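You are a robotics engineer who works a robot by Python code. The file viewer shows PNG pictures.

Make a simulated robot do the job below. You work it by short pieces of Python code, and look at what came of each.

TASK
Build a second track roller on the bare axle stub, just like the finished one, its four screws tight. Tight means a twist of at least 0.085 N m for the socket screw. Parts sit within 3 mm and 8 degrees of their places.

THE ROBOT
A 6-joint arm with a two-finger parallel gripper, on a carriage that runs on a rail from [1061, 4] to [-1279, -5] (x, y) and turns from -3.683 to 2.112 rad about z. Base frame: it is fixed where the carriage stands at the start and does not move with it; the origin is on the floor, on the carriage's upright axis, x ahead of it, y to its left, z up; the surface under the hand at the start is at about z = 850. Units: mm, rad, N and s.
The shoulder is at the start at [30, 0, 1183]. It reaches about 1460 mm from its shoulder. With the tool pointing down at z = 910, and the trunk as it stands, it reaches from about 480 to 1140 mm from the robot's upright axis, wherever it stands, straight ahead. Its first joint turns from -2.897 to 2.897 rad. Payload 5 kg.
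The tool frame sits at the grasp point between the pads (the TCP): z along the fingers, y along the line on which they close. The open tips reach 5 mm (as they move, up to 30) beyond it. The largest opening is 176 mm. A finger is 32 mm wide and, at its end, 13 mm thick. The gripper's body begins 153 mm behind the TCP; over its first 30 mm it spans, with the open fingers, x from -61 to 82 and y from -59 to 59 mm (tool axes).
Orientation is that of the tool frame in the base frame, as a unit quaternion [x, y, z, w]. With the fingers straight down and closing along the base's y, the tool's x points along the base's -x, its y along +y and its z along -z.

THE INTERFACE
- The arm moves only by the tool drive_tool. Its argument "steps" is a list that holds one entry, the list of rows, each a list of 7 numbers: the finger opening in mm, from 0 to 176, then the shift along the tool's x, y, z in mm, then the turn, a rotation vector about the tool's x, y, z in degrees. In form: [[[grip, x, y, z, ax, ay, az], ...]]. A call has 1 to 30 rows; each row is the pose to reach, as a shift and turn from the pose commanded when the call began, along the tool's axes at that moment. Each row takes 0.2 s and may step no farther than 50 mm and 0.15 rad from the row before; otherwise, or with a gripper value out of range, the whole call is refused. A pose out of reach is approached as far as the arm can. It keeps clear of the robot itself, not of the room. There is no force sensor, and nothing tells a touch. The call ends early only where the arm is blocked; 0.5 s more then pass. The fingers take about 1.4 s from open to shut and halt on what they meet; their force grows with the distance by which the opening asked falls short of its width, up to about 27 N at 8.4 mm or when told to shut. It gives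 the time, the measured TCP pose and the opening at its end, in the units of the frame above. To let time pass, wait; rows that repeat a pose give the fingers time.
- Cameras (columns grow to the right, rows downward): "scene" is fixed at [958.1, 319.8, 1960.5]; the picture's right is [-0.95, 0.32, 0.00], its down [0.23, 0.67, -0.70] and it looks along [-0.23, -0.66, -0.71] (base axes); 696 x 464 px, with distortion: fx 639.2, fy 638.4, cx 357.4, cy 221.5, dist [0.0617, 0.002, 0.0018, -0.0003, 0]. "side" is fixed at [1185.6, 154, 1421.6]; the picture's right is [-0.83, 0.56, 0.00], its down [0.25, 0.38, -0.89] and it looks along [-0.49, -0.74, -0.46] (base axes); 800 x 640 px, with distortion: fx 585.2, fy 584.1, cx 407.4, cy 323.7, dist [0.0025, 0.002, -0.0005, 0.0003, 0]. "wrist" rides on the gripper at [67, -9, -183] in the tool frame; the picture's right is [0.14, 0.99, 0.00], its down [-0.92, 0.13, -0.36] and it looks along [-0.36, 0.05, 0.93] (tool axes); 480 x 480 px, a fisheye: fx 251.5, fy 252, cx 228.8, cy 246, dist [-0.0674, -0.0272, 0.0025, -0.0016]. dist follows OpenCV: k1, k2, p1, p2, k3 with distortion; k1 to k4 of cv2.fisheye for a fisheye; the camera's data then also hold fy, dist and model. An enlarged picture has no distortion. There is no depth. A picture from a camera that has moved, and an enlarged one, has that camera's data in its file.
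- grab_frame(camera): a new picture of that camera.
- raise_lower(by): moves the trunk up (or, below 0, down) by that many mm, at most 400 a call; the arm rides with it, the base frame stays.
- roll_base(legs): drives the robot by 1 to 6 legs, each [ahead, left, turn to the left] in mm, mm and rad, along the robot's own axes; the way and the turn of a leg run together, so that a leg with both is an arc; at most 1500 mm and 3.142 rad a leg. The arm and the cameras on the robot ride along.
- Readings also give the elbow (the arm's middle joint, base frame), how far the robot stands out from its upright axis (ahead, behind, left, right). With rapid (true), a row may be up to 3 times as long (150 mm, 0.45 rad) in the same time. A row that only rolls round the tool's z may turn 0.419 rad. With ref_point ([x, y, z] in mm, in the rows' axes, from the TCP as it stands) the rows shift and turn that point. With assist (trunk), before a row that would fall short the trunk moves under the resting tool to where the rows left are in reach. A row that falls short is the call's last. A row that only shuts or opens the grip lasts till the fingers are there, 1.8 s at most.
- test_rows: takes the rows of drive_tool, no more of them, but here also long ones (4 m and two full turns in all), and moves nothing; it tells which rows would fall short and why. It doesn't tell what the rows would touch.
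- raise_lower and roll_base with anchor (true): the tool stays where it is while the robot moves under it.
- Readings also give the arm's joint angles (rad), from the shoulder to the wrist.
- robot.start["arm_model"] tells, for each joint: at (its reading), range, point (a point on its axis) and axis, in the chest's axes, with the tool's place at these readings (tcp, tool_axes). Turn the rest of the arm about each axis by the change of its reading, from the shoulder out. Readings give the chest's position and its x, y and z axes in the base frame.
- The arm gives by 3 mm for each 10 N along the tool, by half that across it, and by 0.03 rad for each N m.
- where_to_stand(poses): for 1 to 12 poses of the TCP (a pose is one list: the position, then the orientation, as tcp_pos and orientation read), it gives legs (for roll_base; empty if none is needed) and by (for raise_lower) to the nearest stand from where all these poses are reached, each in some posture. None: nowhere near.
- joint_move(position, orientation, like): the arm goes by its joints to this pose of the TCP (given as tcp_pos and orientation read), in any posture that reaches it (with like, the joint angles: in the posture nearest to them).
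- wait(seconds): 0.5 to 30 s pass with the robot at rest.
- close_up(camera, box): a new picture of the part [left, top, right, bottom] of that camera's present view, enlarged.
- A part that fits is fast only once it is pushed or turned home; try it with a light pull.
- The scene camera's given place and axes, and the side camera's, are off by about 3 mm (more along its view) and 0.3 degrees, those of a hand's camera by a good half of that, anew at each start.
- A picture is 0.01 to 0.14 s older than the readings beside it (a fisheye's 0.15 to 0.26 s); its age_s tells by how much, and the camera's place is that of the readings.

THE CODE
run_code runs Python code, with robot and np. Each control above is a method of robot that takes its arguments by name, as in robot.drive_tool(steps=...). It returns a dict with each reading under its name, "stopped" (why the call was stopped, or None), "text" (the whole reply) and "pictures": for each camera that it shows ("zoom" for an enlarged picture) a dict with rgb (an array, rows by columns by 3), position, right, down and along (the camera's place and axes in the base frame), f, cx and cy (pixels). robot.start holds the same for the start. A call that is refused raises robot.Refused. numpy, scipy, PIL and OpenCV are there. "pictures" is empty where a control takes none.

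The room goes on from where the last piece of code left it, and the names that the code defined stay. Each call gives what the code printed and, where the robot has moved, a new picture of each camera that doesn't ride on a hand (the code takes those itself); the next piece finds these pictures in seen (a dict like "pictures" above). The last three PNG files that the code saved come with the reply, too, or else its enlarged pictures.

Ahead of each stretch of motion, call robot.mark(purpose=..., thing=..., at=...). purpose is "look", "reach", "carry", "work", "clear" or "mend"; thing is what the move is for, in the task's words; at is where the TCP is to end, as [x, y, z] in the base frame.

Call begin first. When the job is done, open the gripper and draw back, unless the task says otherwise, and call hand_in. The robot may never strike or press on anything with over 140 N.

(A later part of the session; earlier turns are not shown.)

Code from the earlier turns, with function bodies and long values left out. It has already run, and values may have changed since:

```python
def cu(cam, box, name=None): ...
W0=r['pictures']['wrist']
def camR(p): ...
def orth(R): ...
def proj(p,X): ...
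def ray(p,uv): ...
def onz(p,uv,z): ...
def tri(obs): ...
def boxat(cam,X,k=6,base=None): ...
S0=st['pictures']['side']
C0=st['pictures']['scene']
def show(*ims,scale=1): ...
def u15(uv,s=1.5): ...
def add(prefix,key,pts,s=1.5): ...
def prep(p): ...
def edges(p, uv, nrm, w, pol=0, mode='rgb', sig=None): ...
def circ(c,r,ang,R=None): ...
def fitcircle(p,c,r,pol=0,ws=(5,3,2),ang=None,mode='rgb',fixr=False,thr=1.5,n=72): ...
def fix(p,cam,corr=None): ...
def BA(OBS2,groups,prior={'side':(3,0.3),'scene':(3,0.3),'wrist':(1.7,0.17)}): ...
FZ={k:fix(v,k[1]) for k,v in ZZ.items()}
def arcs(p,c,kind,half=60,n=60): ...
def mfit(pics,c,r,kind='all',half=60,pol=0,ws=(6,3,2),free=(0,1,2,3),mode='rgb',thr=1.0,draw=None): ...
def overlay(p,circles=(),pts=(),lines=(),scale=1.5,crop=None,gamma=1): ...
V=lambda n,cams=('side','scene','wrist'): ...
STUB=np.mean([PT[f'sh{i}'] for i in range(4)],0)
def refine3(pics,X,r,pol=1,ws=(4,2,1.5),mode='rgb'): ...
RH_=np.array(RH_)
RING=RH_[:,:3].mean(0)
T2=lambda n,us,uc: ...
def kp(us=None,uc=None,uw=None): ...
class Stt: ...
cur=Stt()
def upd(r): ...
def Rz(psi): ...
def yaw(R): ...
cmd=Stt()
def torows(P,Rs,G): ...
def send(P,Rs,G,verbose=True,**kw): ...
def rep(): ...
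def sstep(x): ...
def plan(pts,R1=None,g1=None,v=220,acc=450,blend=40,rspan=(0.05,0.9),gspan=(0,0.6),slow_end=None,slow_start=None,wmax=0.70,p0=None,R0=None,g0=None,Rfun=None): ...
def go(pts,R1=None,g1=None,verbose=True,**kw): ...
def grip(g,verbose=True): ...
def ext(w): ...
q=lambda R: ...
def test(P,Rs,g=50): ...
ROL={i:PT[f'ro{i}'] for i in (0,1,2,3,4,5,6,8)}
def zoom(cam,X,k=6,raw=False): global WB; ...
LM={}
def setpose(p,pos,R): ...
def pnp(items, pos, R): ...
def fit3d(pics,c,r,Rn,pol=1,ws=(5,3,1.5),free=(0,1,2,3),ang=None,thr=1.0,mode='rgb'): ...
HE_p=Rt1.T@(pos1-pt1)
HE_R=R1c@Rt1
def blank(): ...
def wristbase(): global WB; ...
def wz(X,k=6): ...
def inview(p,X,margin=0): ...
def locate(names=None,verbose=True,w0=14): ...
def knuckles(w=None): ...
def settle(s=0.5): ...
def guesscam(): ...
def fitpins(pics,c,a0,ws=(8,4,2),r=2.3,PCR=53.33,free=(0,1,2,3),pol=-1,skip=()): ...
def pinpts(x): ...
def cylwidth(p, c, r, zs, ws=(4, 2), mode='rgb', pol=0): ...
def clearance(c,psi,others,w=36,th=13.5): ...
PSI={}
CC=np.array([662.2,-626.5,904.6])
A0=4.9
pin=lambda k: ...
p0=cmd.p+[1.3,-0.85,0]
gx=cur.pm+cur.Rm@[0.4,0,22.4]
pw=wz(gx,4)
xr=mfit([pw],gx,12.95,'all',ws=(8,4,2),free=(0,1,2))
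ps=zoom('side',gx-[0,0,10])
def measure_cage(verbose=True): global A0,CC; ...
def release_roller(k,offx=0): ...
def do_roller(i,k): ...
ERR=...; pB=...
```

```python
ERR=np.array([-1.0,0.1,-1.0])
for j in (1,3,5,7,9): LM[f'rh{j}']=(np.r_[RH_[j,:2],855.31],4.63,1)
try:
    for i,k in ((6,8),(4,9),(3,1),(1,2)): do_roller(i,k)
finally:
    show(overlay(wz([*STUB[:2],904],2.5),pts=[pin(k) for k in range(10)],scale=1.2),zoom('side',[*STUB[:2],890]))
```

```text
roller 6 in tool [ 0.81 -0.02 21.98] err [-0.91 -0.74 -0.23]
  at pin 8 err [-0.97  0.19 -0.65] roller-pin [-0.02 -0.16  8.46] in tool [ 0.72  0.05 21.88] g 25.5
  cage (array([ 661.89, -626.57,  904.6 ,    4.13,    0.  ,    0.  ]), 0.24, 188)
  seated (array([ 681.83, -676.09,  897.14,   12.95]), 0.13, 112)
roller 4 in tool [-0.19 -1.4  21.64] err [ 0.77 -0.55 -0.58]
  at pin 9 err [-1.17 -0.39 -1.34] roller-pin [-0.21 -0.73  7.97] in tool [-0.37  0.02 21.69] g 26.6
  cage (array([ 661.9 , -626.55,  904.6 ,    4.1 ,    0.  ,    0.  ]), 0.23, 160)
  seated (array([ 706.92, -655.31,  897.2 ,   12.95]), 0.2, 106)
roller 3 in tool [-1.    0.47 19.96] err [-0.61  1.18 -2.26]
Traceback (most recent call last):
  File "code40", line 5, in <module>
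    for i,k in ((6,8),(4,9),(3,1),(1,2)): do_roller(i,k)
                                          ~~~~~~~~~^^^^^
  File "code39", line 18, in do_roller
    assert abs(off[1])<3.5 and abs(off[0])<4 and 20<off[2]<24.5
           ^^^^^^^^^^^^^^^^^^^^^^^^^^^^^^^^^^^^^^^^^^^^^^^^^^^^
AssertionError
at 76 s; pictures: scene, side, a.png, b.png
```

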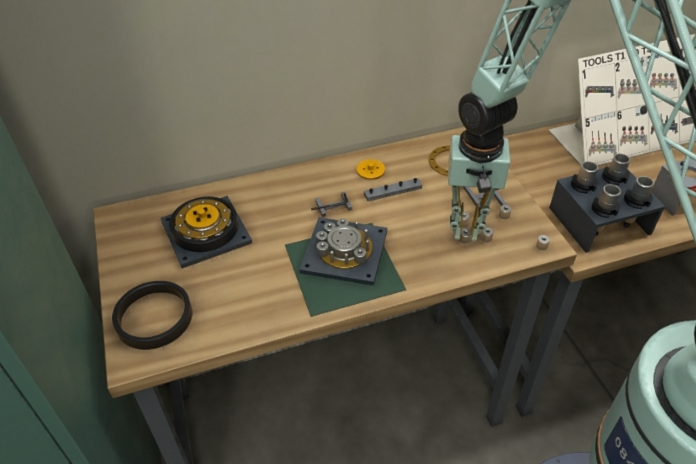

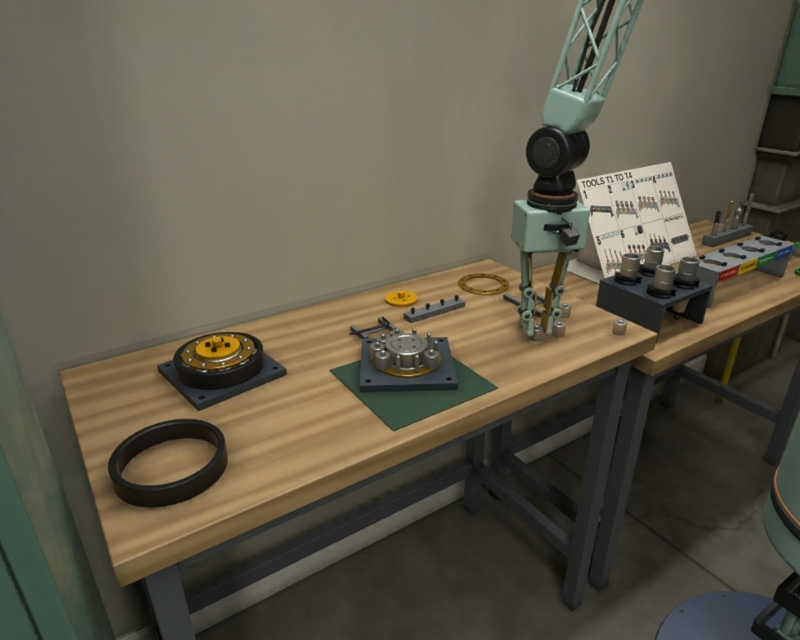

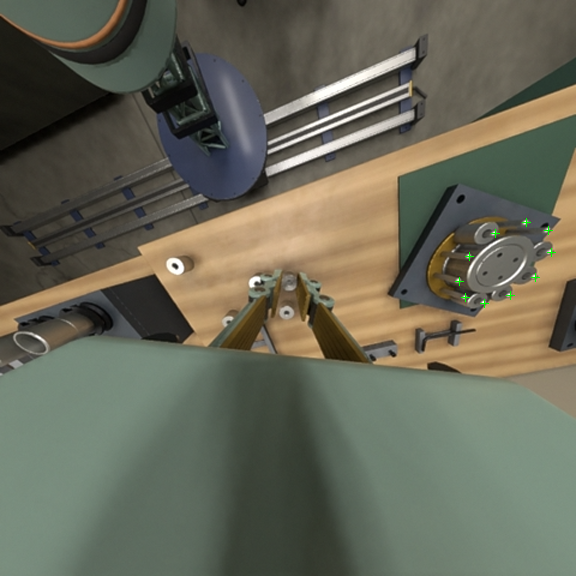

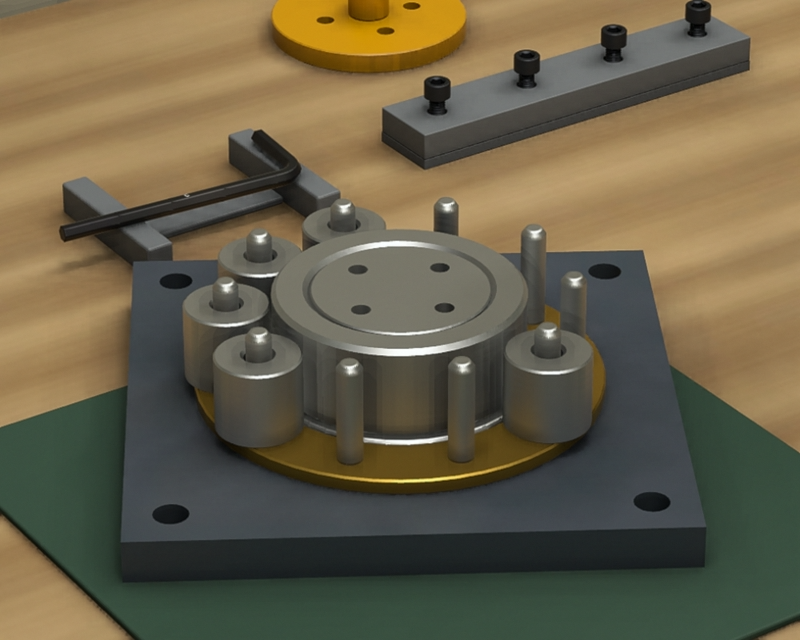

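```python
def pick_roller(i):
    X=ROL[i]; psi=PSI[i][0]; LM.pop(f'ro{i}',None)
    robot.mark(purpose='reach',thing='roller',at=[float(X[0]),float(X[1]),898.3])
    go([[cmd.p[0],cmd.p[1],955],[X[0]+0.3,X[1],940],[X[0]+0.3,X[1],898.3]],Rz(psi),36,blend=[14,25],slow_end=(10,50),verbose=False)
    grip(16,False); assert 24<cur.g<28, cur.g
    pt,Rt=locate(verbose=False); gx=np.r_[X[:2],875.29]; xr=mfit([wz(gx,4)],gx,12.95,'all',ws=(10,5,2),free=(0,1))
    off=Rt.T@(xr[0][:3]-pt); print('roller',i,'in tool',off,xr[1],'err',pt-cmd.p)
    assert abs(off[1])<1.5 and abs(off[0])<4 and 18<off[2]<25.5
    return off
def place_roller(k,off):
    P=pin(k); rad=np.r_[(P-CC)[:2]/53.33,0]
    tg=np.r_[P[:2],905.8+28.8]+0.15*rad-Rz(60)[:,0]*off[0]-ERR
    robot.mark(purpose='carry',thing='roller',at=[float(a) for a in tg])
    go([[cmd.p[0],cmd.p[1],972],[tg[0],tg[1],974],tg],Rz(60),blend=[35,14],slow_start=(4,50),slow_end=(24,28),verbose=False); settle()
    return release_roller(k,off[0])
try:
    place_roller(1,np.array([-1.0,0,20]))
    for i,k in ((1,2),(2,6),(0,5),(9,4)): place_roller(k,pick_roller(i))
finally:
    show(overlay(wz([*STUB[:2],904],2.5),pts=[pin(k) for k in range(10)],scale=1.2),zoom('side',[*STUB[:2],890]))
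```

```text
at pin 1 err [-0.53  0.41 -1.07] roller-pin [ 0.36 -0.27  8.41] in tool [-1.68  0.19 21.52] g 25.1
  cage (array([ 662.07, -626.09,  904.6 ,    4.13,    0.  ,    0.  ]), 0.35, 139)
  seated (array([ 701.96, -592.55,  895.76,   12.95]), 0.7, 77)
roller 1 in tool [ 0.49  0.1  21.14] 0.29 err [-0.59 -0.44 -1.87]
  at pin 2 err [-1.03 -0.25 -1.15] roller-pin [-0.06 -0.46  7.74] in tool [ 0.17  0.17 22.11] g 26.8
  cage (array([ 661.94, -626.22,  904.6 ,    4.12,    0.  ,    0.  ]), 0.41, 109)
  seated (array([ 676.27, -570.73,  908.42,   12.95]), 0.73, 82)
roller 2 in tool [ 0.36  0.19 22.25] 0.23 err [ 0.77 -1.08 -0.76]
  at pin 6 err [-0.22  0.62 -1.21] roller-pin [0.74 0.32 7.79] in tool [ 0.37  0.13 22.01] g 24.7
  cage (array([ 662.26, -625.74,  904.6 ,    4.01,    0.  ,    0.  ]), 0.18, 190)
  seated (array([ 621.32, -660.78,  897.3 ,   12.95]), 0.15, 120)
roller 0 in tool [ 0.2  -0.62 22.77] 0.29 err [ 0.15 -0.89 -0.24]
  at pin 5 err [-0.3   0.06 -0.6 ] roller-pin [0.73 0.69 9.91] in tool [ 0.97 -0.18 20.49] g 26.4
  cage (array([ 662.25, -625.71,  904.6 ,    3.98,    0.  ,    0.  ]), 0.17, 170)
  seated (array([ 608.96, -629.94,  896.78,   12.95]), 0.18, 111)
no landmarks
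Traceback (most recent call last):
  File "code41", line 19, in <module>
    for i,k in ((1,2),(2,6),(0,5),(9,4)): place_roller(k,pick_roller(i))
                                                         ~~~~~~~~~~~^^^
  File "code41", line 7, in pick_roller
    pt,Rt=locate(verbose=False); gx=np.r_[X[:2],875.29]; xr=mfit([wz(gx,4)],gx,12.95,'all',ws=(10,5,2),free=(0,1))
    ^^^^^
TypeError: cannot unpack non-iterable NoneType object
at 113 s; pictures: scene, side, a.png, b.png
```

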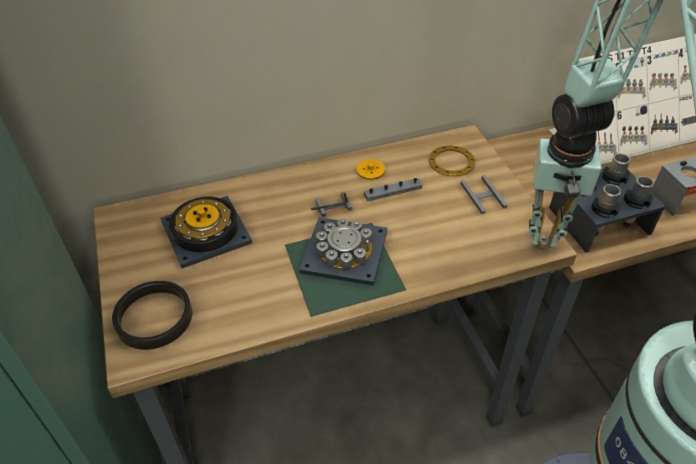

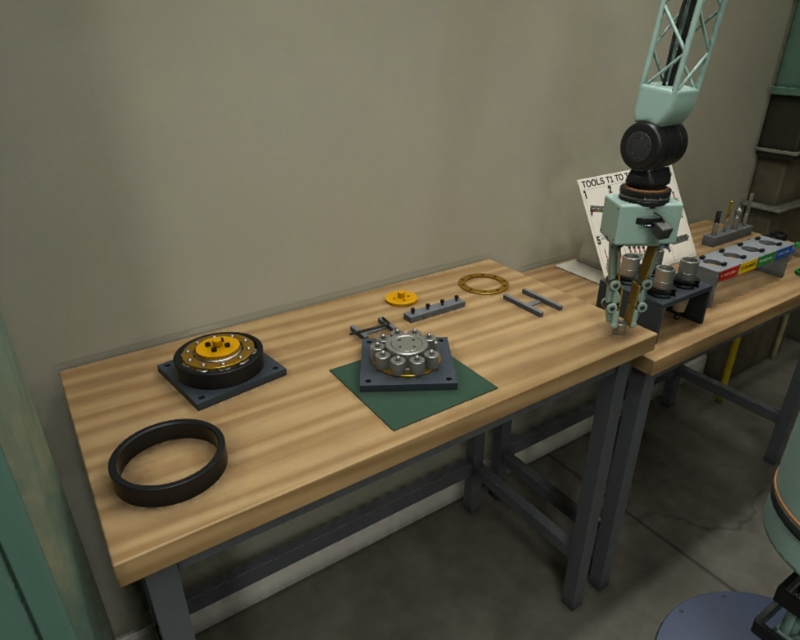

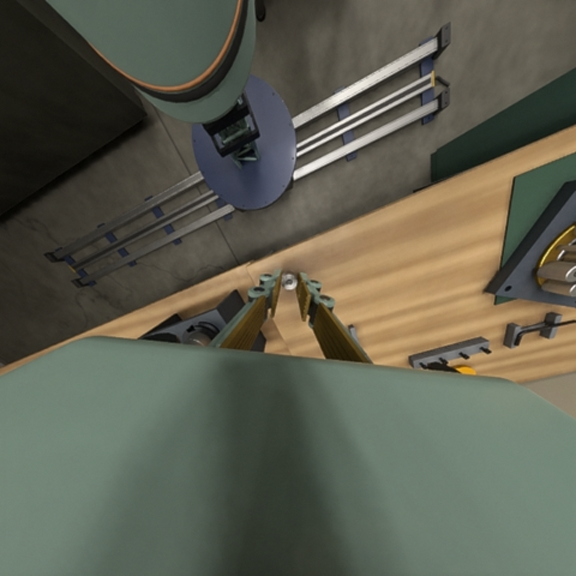

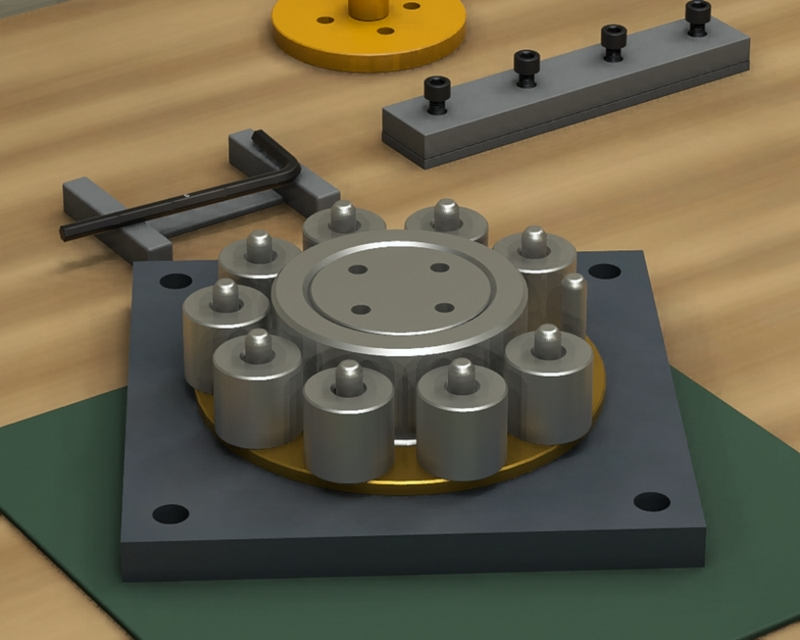

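```python
pos,Rc=guesscam(); Rt=Rc.T@HE_R; pt=pos-Rt@HE_p
gx=pt+Rt@[0,0,22.5]; xr=mfit([wz(gx,4)],gx,12.95,'all',ws=(10,5,2),free=(0,1,2)); off=Rt.T@(xr[0][:3]-pt); print(off,xr)
assert abs(off[0])<3 and abs(off[1])<1 and 18<off[2]<26
ERR=np.array([-0.5,0.1,-1.0])
try: place_roller(4,off)
finally: show(overlay(wz([*STUB[:2],904],2.5),pts=[pin(k) for k in range(10)],scale=1.2),zoom('side',[*STUB[:2],890]))
```

```text
[-1.12  0.18 24.53] (array([ 219.43, -497.1 ,  873.76,   12.95]), 0.09, 108)
  at pin 4 err [-0.08  0.02 -1.16] roller-pin [0.58 0.23 6.91] in tool [-0.69  0.13 22.93] g 26.3
  cage (array([ 662.23, -625.67,  904.6 ,    3.94,    0.  ,    0.  ]), 0.17, 169)
  seated (array([ 617.34, -596.51,  901.54,   12.95]), 0.41, 115)
at 118 s; pictures: scene, side, a.png, b.png
```

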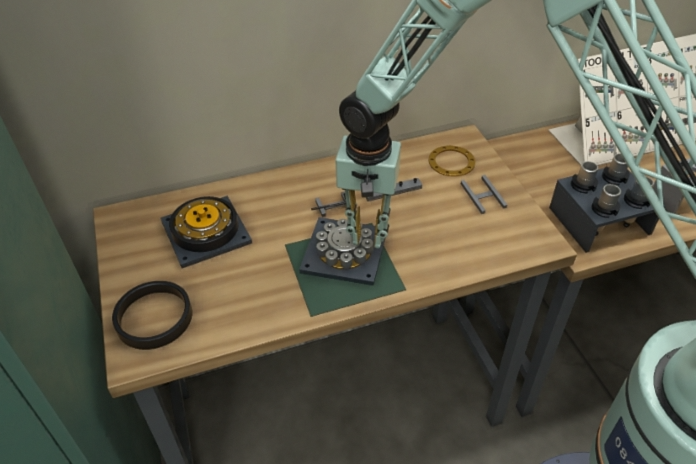

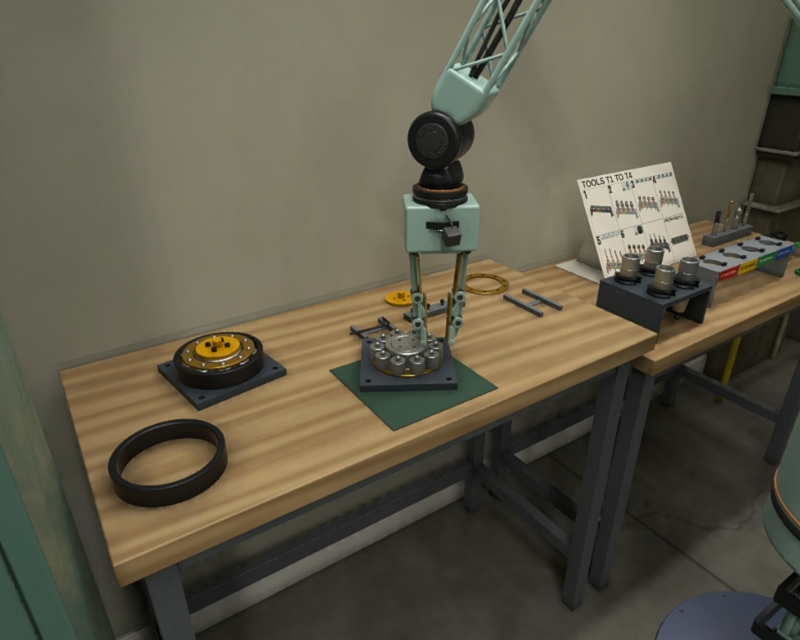

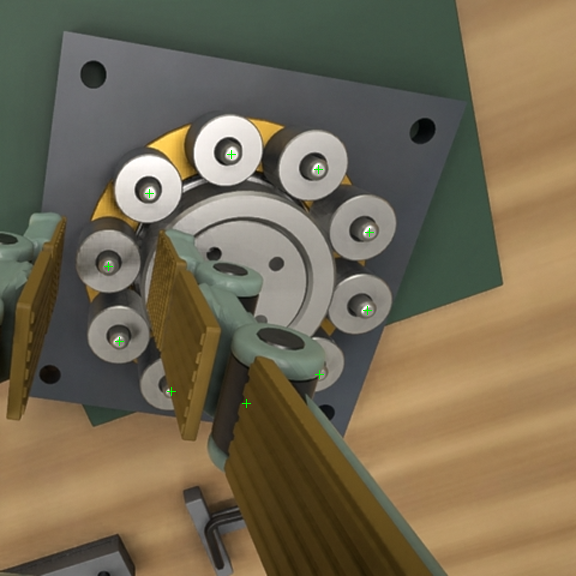

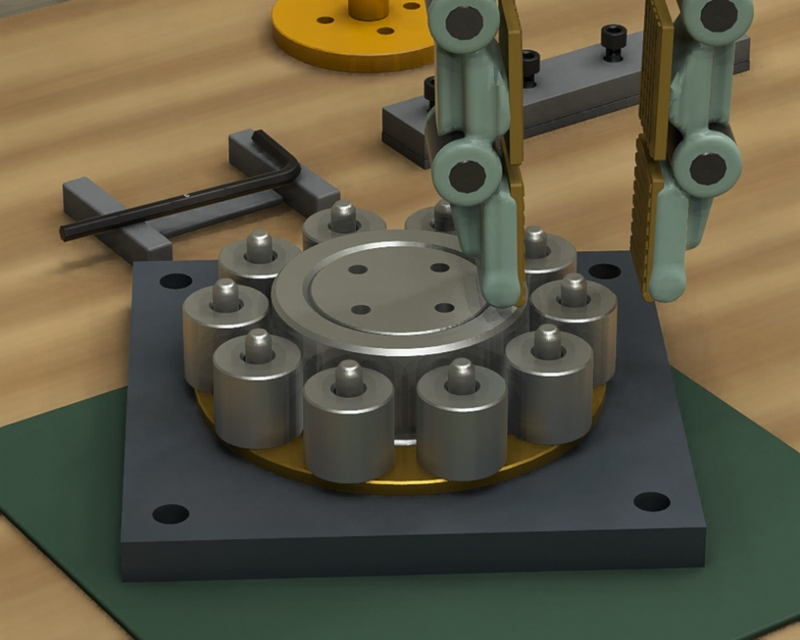

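```python
s0,c0,w0=fix(S0,'side'),fix(C0,'scene'),fix(W0,'wrist')
print('back edge',onz(s0,[(61,371),(492,260)],850.2),onz(c0,[(94,208),(474,125)],850.2))
print('front edge',onz(s0,[(115,568),(657,335)],850.2))
print('bench2 back',onz(FZ['ring','wrist'],u15([(236,76),(231,5)]),850.2),onz(FZ['ring','wrist'],u15([(153,66)]),850.2))
pa,pb_=zoom('side',[*STUB[:2],890]),zoom('scene',[*STUB[:2],890])
for k in range(10):
    print(k,mfit([pa,pb_],[*pin(k)[:2],896.5],13.1,'near',70,ws=(3,2),free=(2,))[0][2].round(2),end='; ')
a=cu('side',[0,330,300,570]); b=cu('scene',[0,150,300,350])
show(a,b)
```

```text
back edge [[1199.13 -970.56  850.2 ]
 [ 156.49 -963.54  850.2 ]] [[1199.87 -971.22  850.2 ]
 [ 158.71 -972.39  850.2 ]]
front edge [[1199.25 -440.25  850.2 ]
 [ 162.18 -445.25  850.2 ]]
bench2 back [[ 156.28 -940.61  850.2 ]
 [ 133.95 -941.3   850.2 ]] [[ 157.68 -974.3   850.2 ]]
0 896.84; 1 896.18; 2 896.27; 3 896.36; 4 896.76; 5 896.94; 6 896.33; 7 896.57; 8 896.41; 9 896.72;
at 118 s; pictures: a.png, b.png
```

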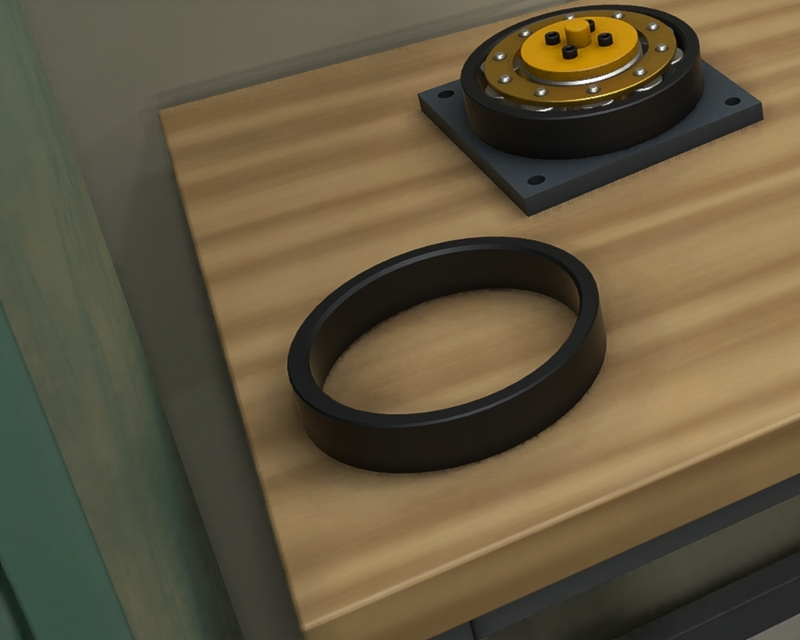

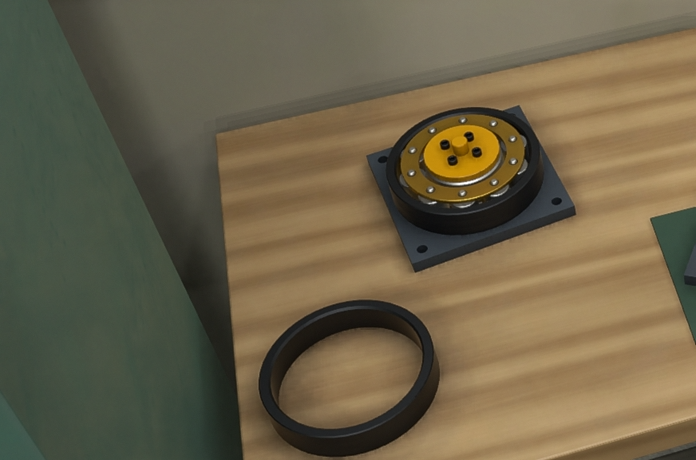

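```python
def ext(w):
    y=w/2+19.3; return -65.8+95.9-89.3+np.sqrt(89.3**2-(y-45.2)**2)
for n in list(LM):
    if n.startswith('rh'): del LM[n]
for j in range(10): LM[f'rh{j}']=(np.r_[RH_[j,:2],855.31],4.63,1)
robot.mark(purpose='reach',thing='cage ring',at=[287,-846.8,873.6])
go([[cmd.p[0],cmd.p[1],958],[RING[0],RING[1],935],[RING[0],RING[1],880]],Rz(72.2),136,blend=[14,35],gspan=(0.08,1),slow_end=(10,40)); settle()
locate(); K=knuckles(); print('tips z now',K[[0,2],2].mean()-95.9,'by locate',cur.pm[2]-ext(cur.g),'ring in tool',cur.Rm.T@(RING-cur.pm))
show(wz(RING,2.5),zoom('side',RING+[0,0,30],5))
```

```text
t 121.6 tcp [ 287.3 -846.5  878.4] err [ 0.26  0.25 -1.6 ] rot err [-0.03 -0.16  0.14] g 135.9 q [1.499, 0.883, 0.0, 1.611, 0.003, 0.646, 0.375]
locate ['ch1', 'ch2', 'rh0', 'rh1', 'rh2', 'rh3', 'rh4', 'rh5', 'rh6', 'rh7', 'rh8', 'rh9'] res px 0.32000000000000006 tcp [ 287.99 -845.86  879.3 ] minus reading [0.59 0.54 0.4 ] tilt z [ 0.17 -0.13] yaw 72.60 rot vs read [ 0.09 -0.15  0.01]
[ 376.61 -854.61  956.62] 0.16 tool [ 19.06  87.74 -77.49]
[ 375.43 -854.46  906.72] 0.11 tool [ 18.96  86.42 -27.58]
[ 210.57 -801.93  956.07] 0.15 tool [ 18.89 -86.45 -77.49]
[ 211.79 -802.5   906.16] 0.15 tool [ 18.83 -85.28 -27.58]
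tips z now 860.4466303691887 by locate 859.722601219953 ring in tool [-1.1  -0.72 24.  ]
at 122 s; pictures: scene, side, a.png, b.png
```

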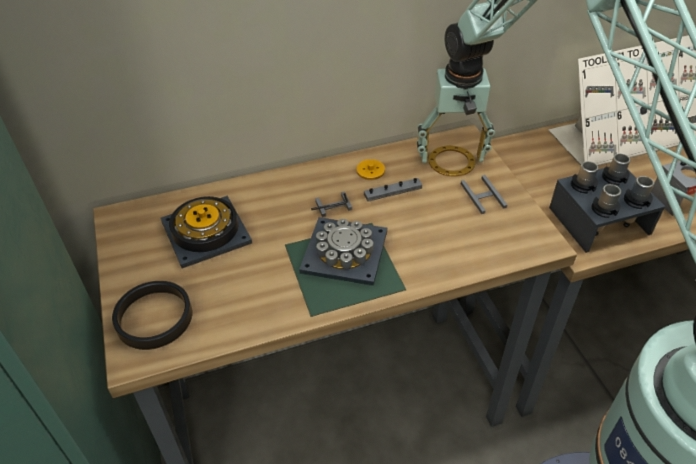

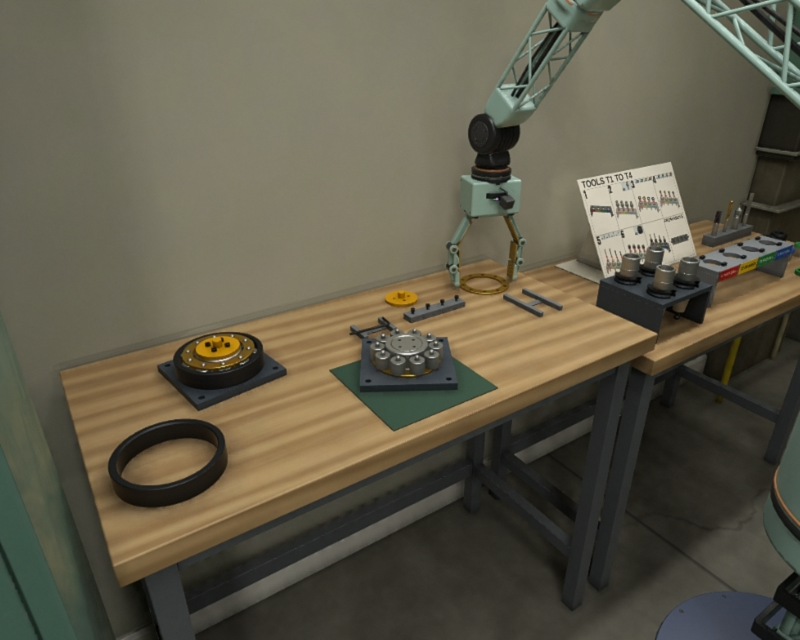

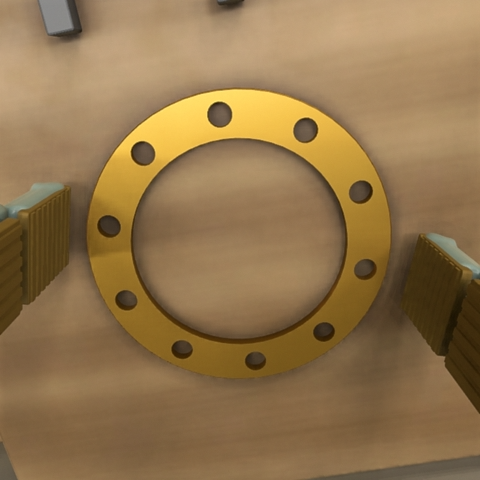

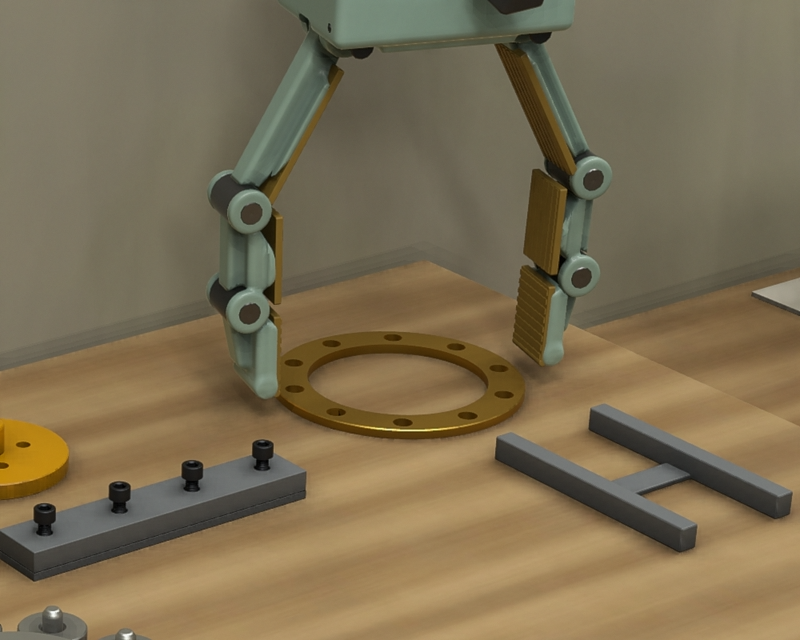

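```python
go([cmd.p+[-0.8,-0.7,-6.2]],v=25)
grip(112)
locate(); K=knuckles(); print('tips z now',K[[0,2],2].mean()-95.9,'by locate',cur.pm[2]-ext(cur.g))
show(zoom('side',RING+[0,0,15],6),scale=1.5)
```

```text
t 123.0 tcp [ 286.2 -847.7  872.1] err [-0.04 -0.25 -1.7 ] rot err [-0.19 -0.14  0.14] g 135.9 q [1.501, 0.892, 0.0, 1.611, 0.003, 0.637, 0.374]
t 123.7 tcp [ 286.2 -847.6  872.4] err [-0.04 -0.15 -1.4 ] rot err [-0.19 -0.14  0.14] g 124.7 q [1.501, 0.89, 0.0, 1.611, 0.003, 0.637, 0.375]
locate ['ch1', 'ch2', 'rh0', 'rh1', 'rh2', 'rh3', 'rh4', 'rh5', 'rh6', 'rh7', 'rh8', 'rh9'] res px 0.48 tcp [ 286.9  -846.91  872.92] minus reading [0.7  0.69 0.52] tilt z [ 0.04 -0.14] yaw 72.62 rot vs read [ 0.2  -0.03  0.06]
[ 369.15 -853.98  947.26] 0.15 tool [ 18.91  81.22 -74.64]
[ 368.08 -853.75  897.23] 0.13 tool [ 18.92  79.96 -24.61]
[ 214.25 -804.83  946.78] 0.12 tool [ 18.76 -81.29 -74.69]
[ 215.64 -805.13  897.05] 0.13 tool [ 19.01 -80.04 -24.95]
tips z now 851.1199273515451 by locate 850.598405059167
at 124 s; pictures: scene, side, a.png
```

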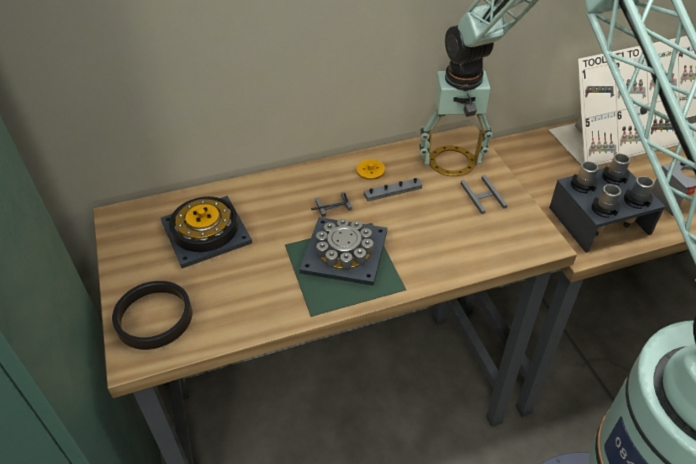

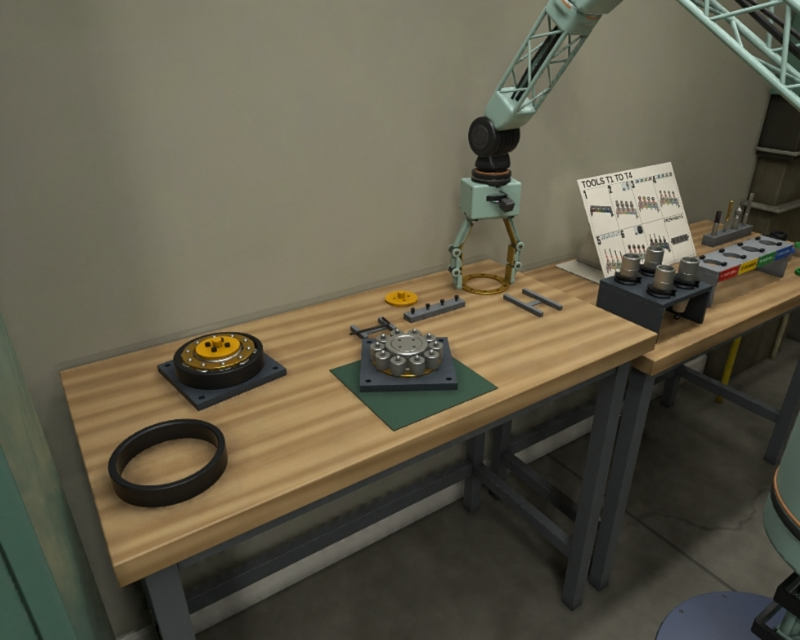

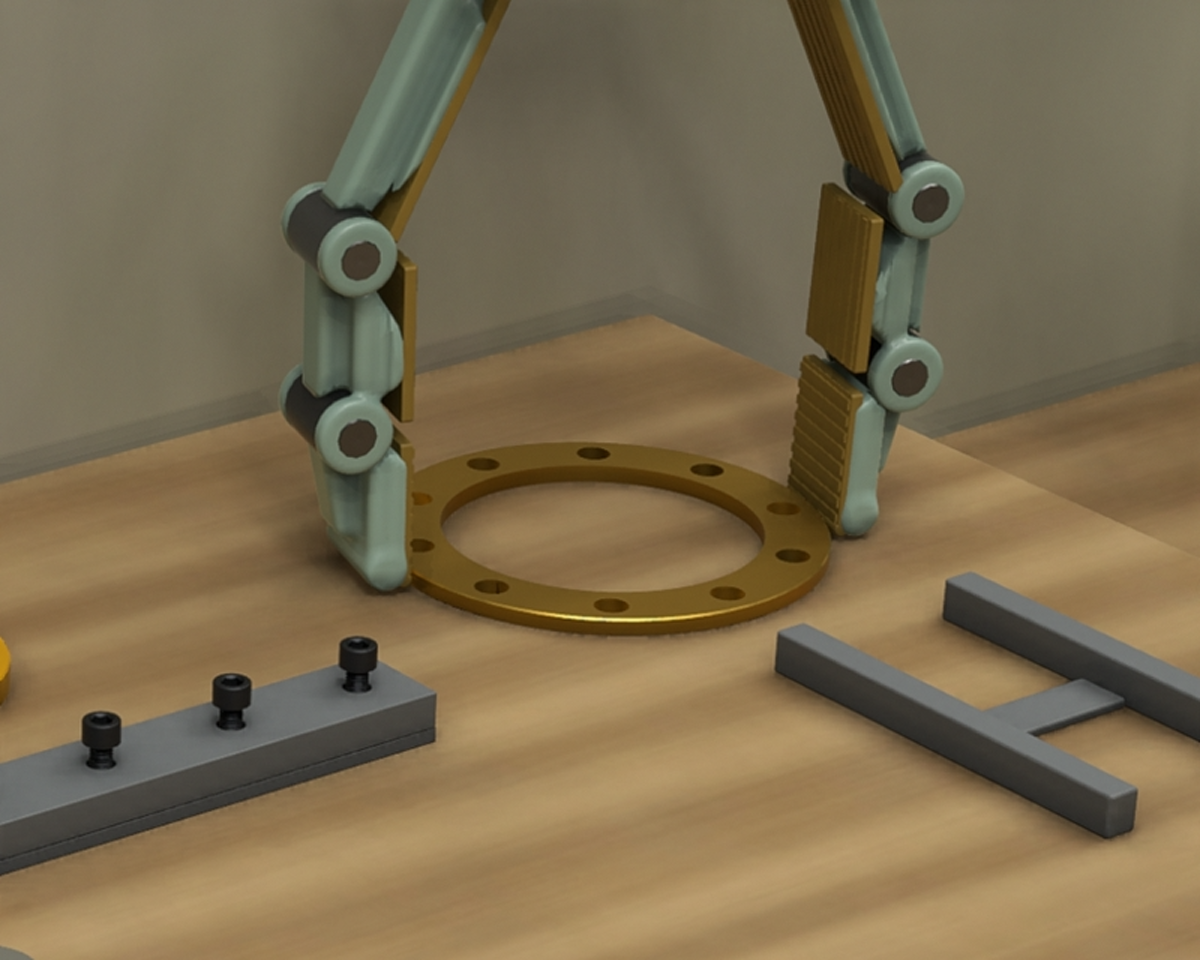

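```python
for n in list(LM):
    if n.startswith('rh'): del LM[n]
robot.mark(purpose='carry',thing='cage ring',at=[662.2,-625.7,919.5])
tg=np.r_[CC[:2],930.5]-np.array([-0.6,0.1,-1.2])
go([[cmd.p[0],cmd.p[1],945],[tg[0],tg[1],948],tg],Rz(60.3),v=190,acc=350,blend=[35,14],slow_start=(5,30),slow_end=(6,25)); settle()
locate(); gx=cur.pm+cur.Rm@[0,0,17.6]; pw=wz(gx,2.5)
xh=fitpins([pw],gx,3.9,ws=(6,3,2),r=4.63,PCR=53.36,free=(0,1,2,3,4,5),pol=1); print(xh,CC,A0)
pa,pb_=zoom('side',gx),zoom('scene',gx)
xh2=fitpins([pw,pa,pb_],xh[0][:3],xh[0][3],ws=(3,2),r=4.63,PCR=53.36,free=(0,1,2,3,4,5),pol=0); print(xh2)
show(overlay(pw,pts=pinpts(xh2[0]),scale=2),pa)
```

```text
t 128.0 tcp [ 663.9 -626.9  932.6] err [ 1.07 -1.13  0.9 ] rot err [ 0.12 -0.2   0.11] g 124.7 q [0.962, 0.737, 0.0, 1.824, 0.003, 0.579, 1.122]
locate ['sh0', 'ph0', 'sh1', 'ph1', 'sh2', 'ph2', 'sh3', 'ph3'] res px 0.32000000000000006 tcp [ 662.8  -626.08  932.06] minus reading [-1.2   0.82 -0.44] tilt z [ 0.07 -0.12] yaw 60.61 rot vs read [ 0.32 -0.19  0.08]
(array([ 662.95, -625.89,  914.29,    4.12,    0.2 ,   -0.08]), 0.09, 200) [ 662.23 -625.67  904.6 ] 3.9395169006291284
(array([ 663.  , -625.95,  914.19,    4.11,    0.15,    0.03]), 0.1, 600)
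at 128 s; pictures: scene, side, a.png, b.png
```

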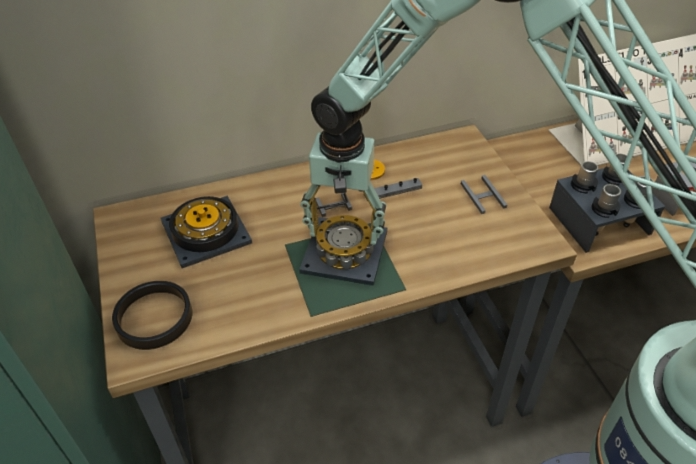

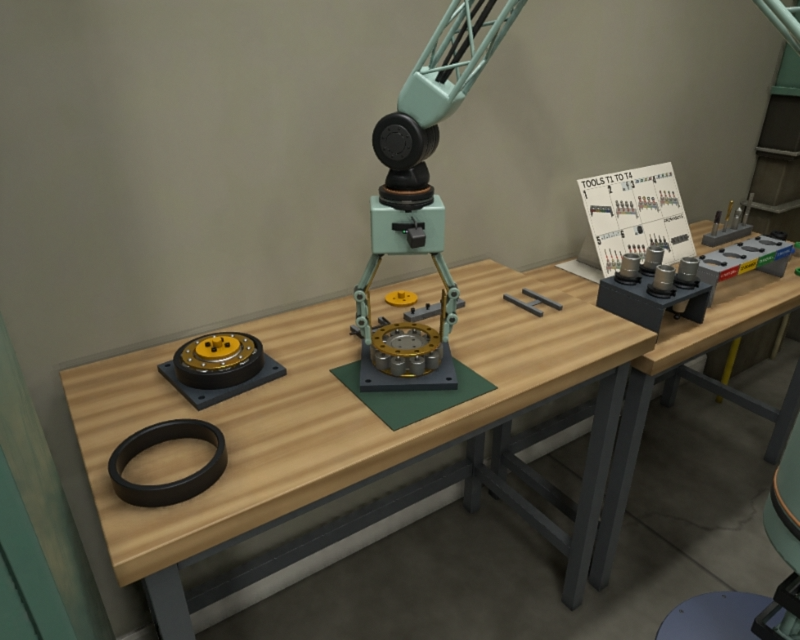

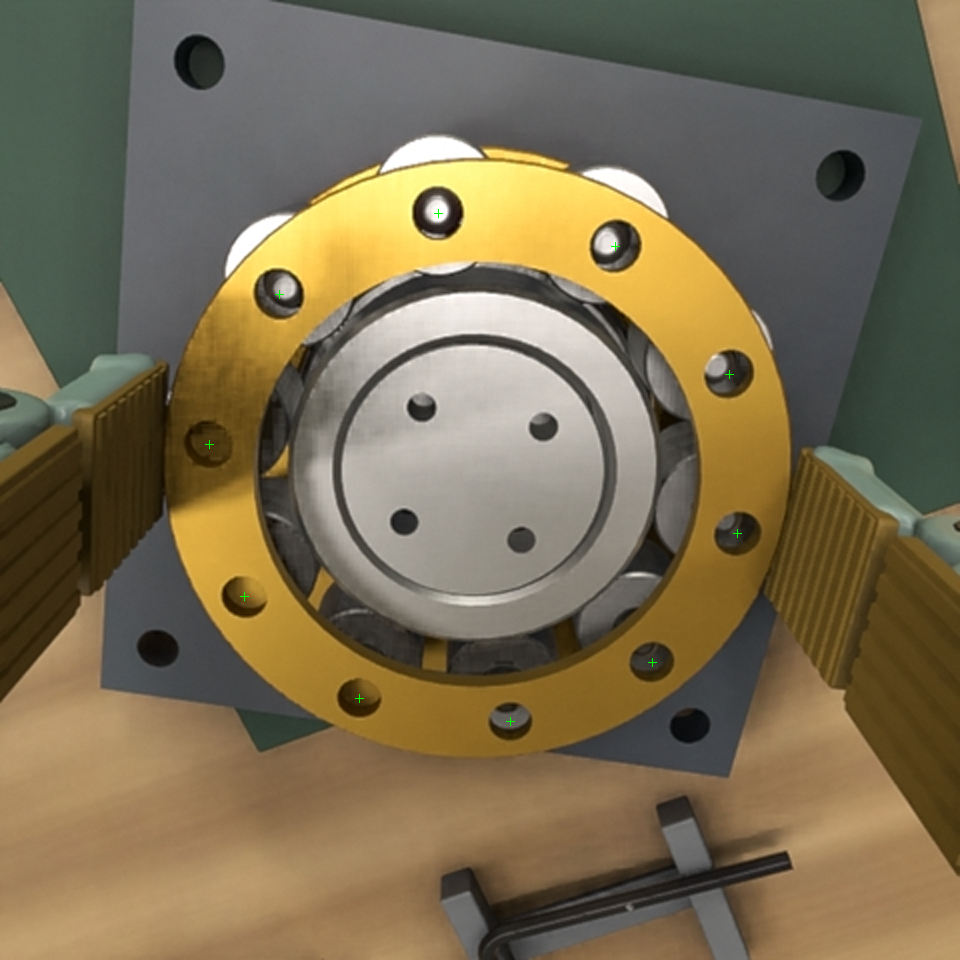

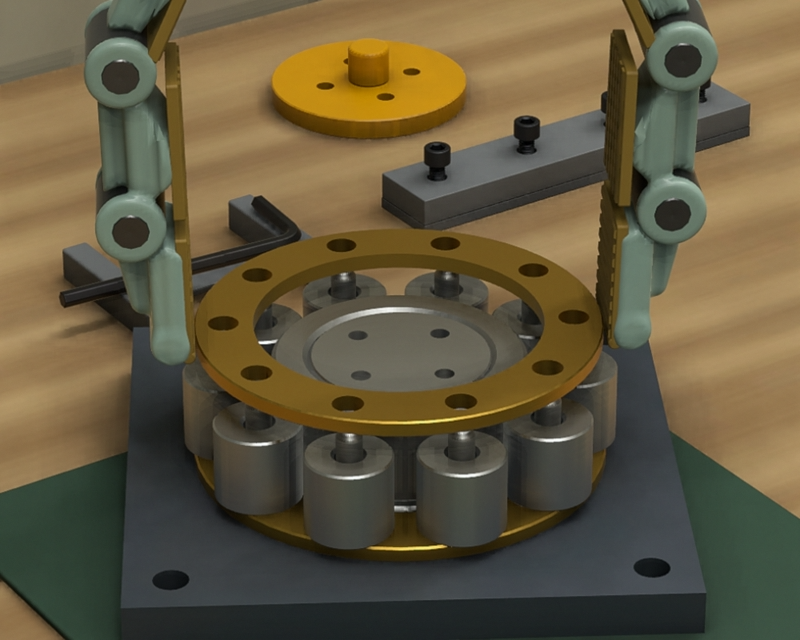

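```python
p0=cmd.p+[-0.7,0.0,0]
go([p0+[0,0,-2],p0+[0,0,-12.7]],Rz(60.15),v=14,blend=1,rspan=(0,0.25)); settle()
locate(); gx=cur.pm+cur.Rm@[0,0,17.6]; pw=wz(gx,2.5); pa,pb_=zoom('side',gx),zoom('scene',gx)
xh2=fitpins([pw,pa,pb_],gx,3.95,ws=(4,2),r=4.63,PCR=53.36,free=(0,1,2,3,4,5),pol=0); print(xh2)
show(pa,scale=1.3)
```

```text
t 129.7 tcp [ 661.7 -626.8  919.4] err [-0.43 -1.03  0.4 ] rot err [-0.08 -0.31  0.26] g 124.7 q [0.963, 0.75, 0.0, 1.831, 0.002, 0.559, 1.122]
locate ['sh0', 'ph0', 'sh1', 'ph1', 'sh2', 'ph2', 'sh3', 'ph3'] res px 0.48 tcp [ 661.61 -625.95  919.71] minus reading [0.01 0.85 0.41] tilt z [ 0.16 -0.2 ] yaw 60.60 rot vs read [ 0.37 -0.16  0.03]
(array([ 661.89, -625.85,  902.09,    4.11,   -0.03,    0.04]), 0.21, 588)
at 130 s; pictures: scene, side, a.png
```

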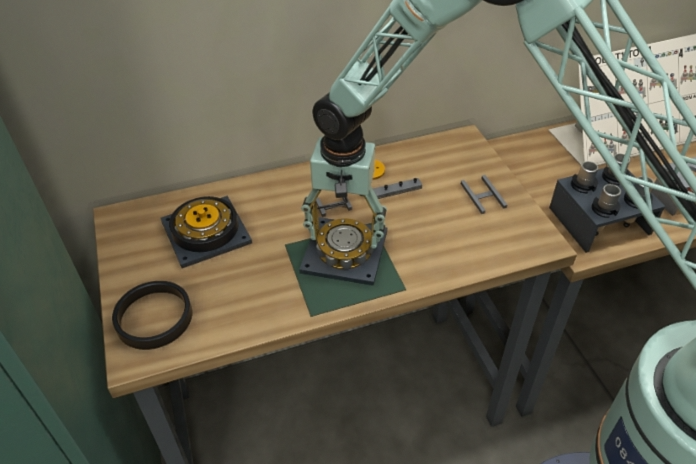

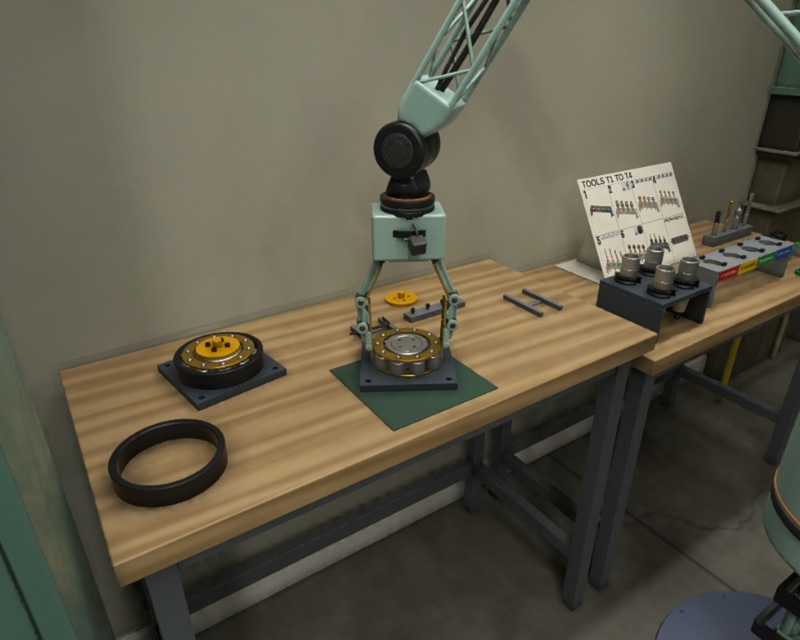

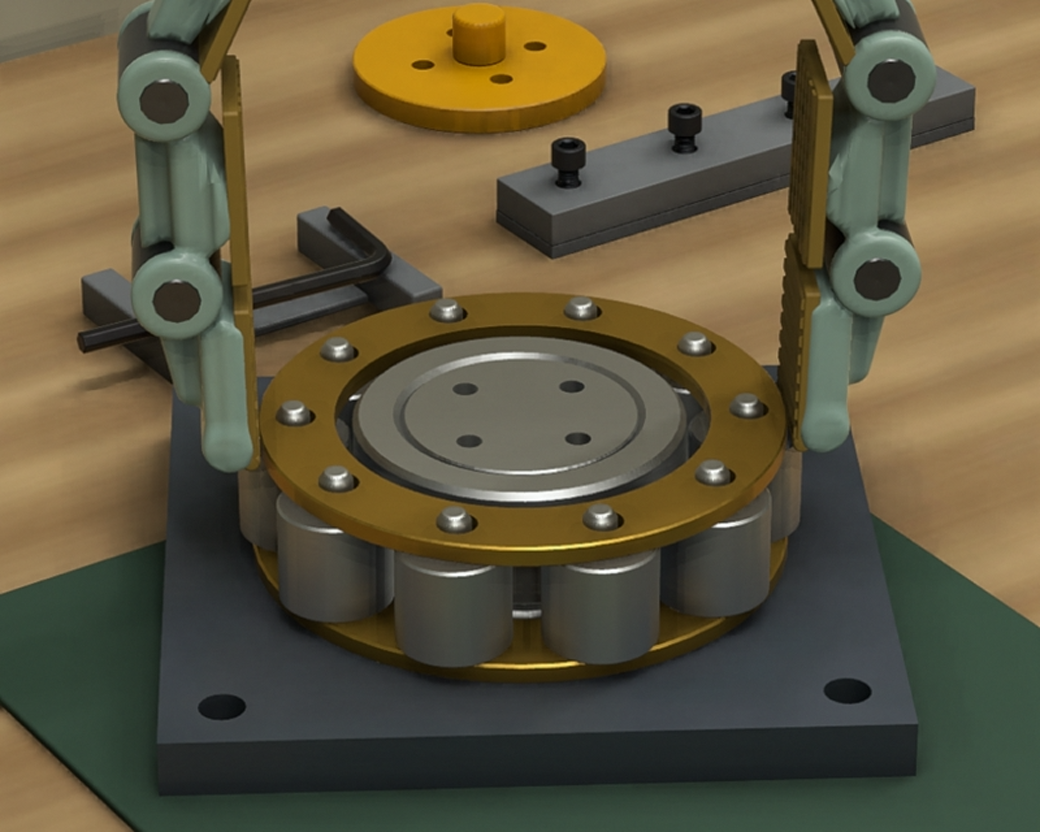

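```python
fa,fb=fix(a,'side'),fix(b,'scene')
def vline(p,uvs):
    d=ray(p,uvs); return p['position'][:2],d[:,:2]/np.linalg.norm(d[:,:2],axis=1)[:,None]
o1,d1=vline(fa,[(20,30),(130,330),(240,630)]); o2,d2=vline(fb,[(48,0),(140,210),(228,400)]); print(d1,d2)
t=np.linalg.solve(np.c_[d1.mean(0),-d2.mean(0)],o2-o1); print('cabinet edge',o1+t[0]*d1.mean(0))
print(test([[1098.5,-581.8,875]],[Rz(60)],172),test([[1098.5,-581.8,875]],[Rz(30)],172))
show(cu('side',[0,250,200,640]),cu('scene',[0,60,260,464]))
```

```text
[[ 0.07 -1.  ]
 [ 0.07 -1.  ]
 [ 0.07 -1.  ]] [[ 0.25 -0.97]
 [ 0.26 -0.97]
 [ 0.26 -0.96]]
cabinet edge [1244.34 -746.11]
every row is in reach every row is in reach
at 130 s; pictures: scene, side, a.png, b.png
```

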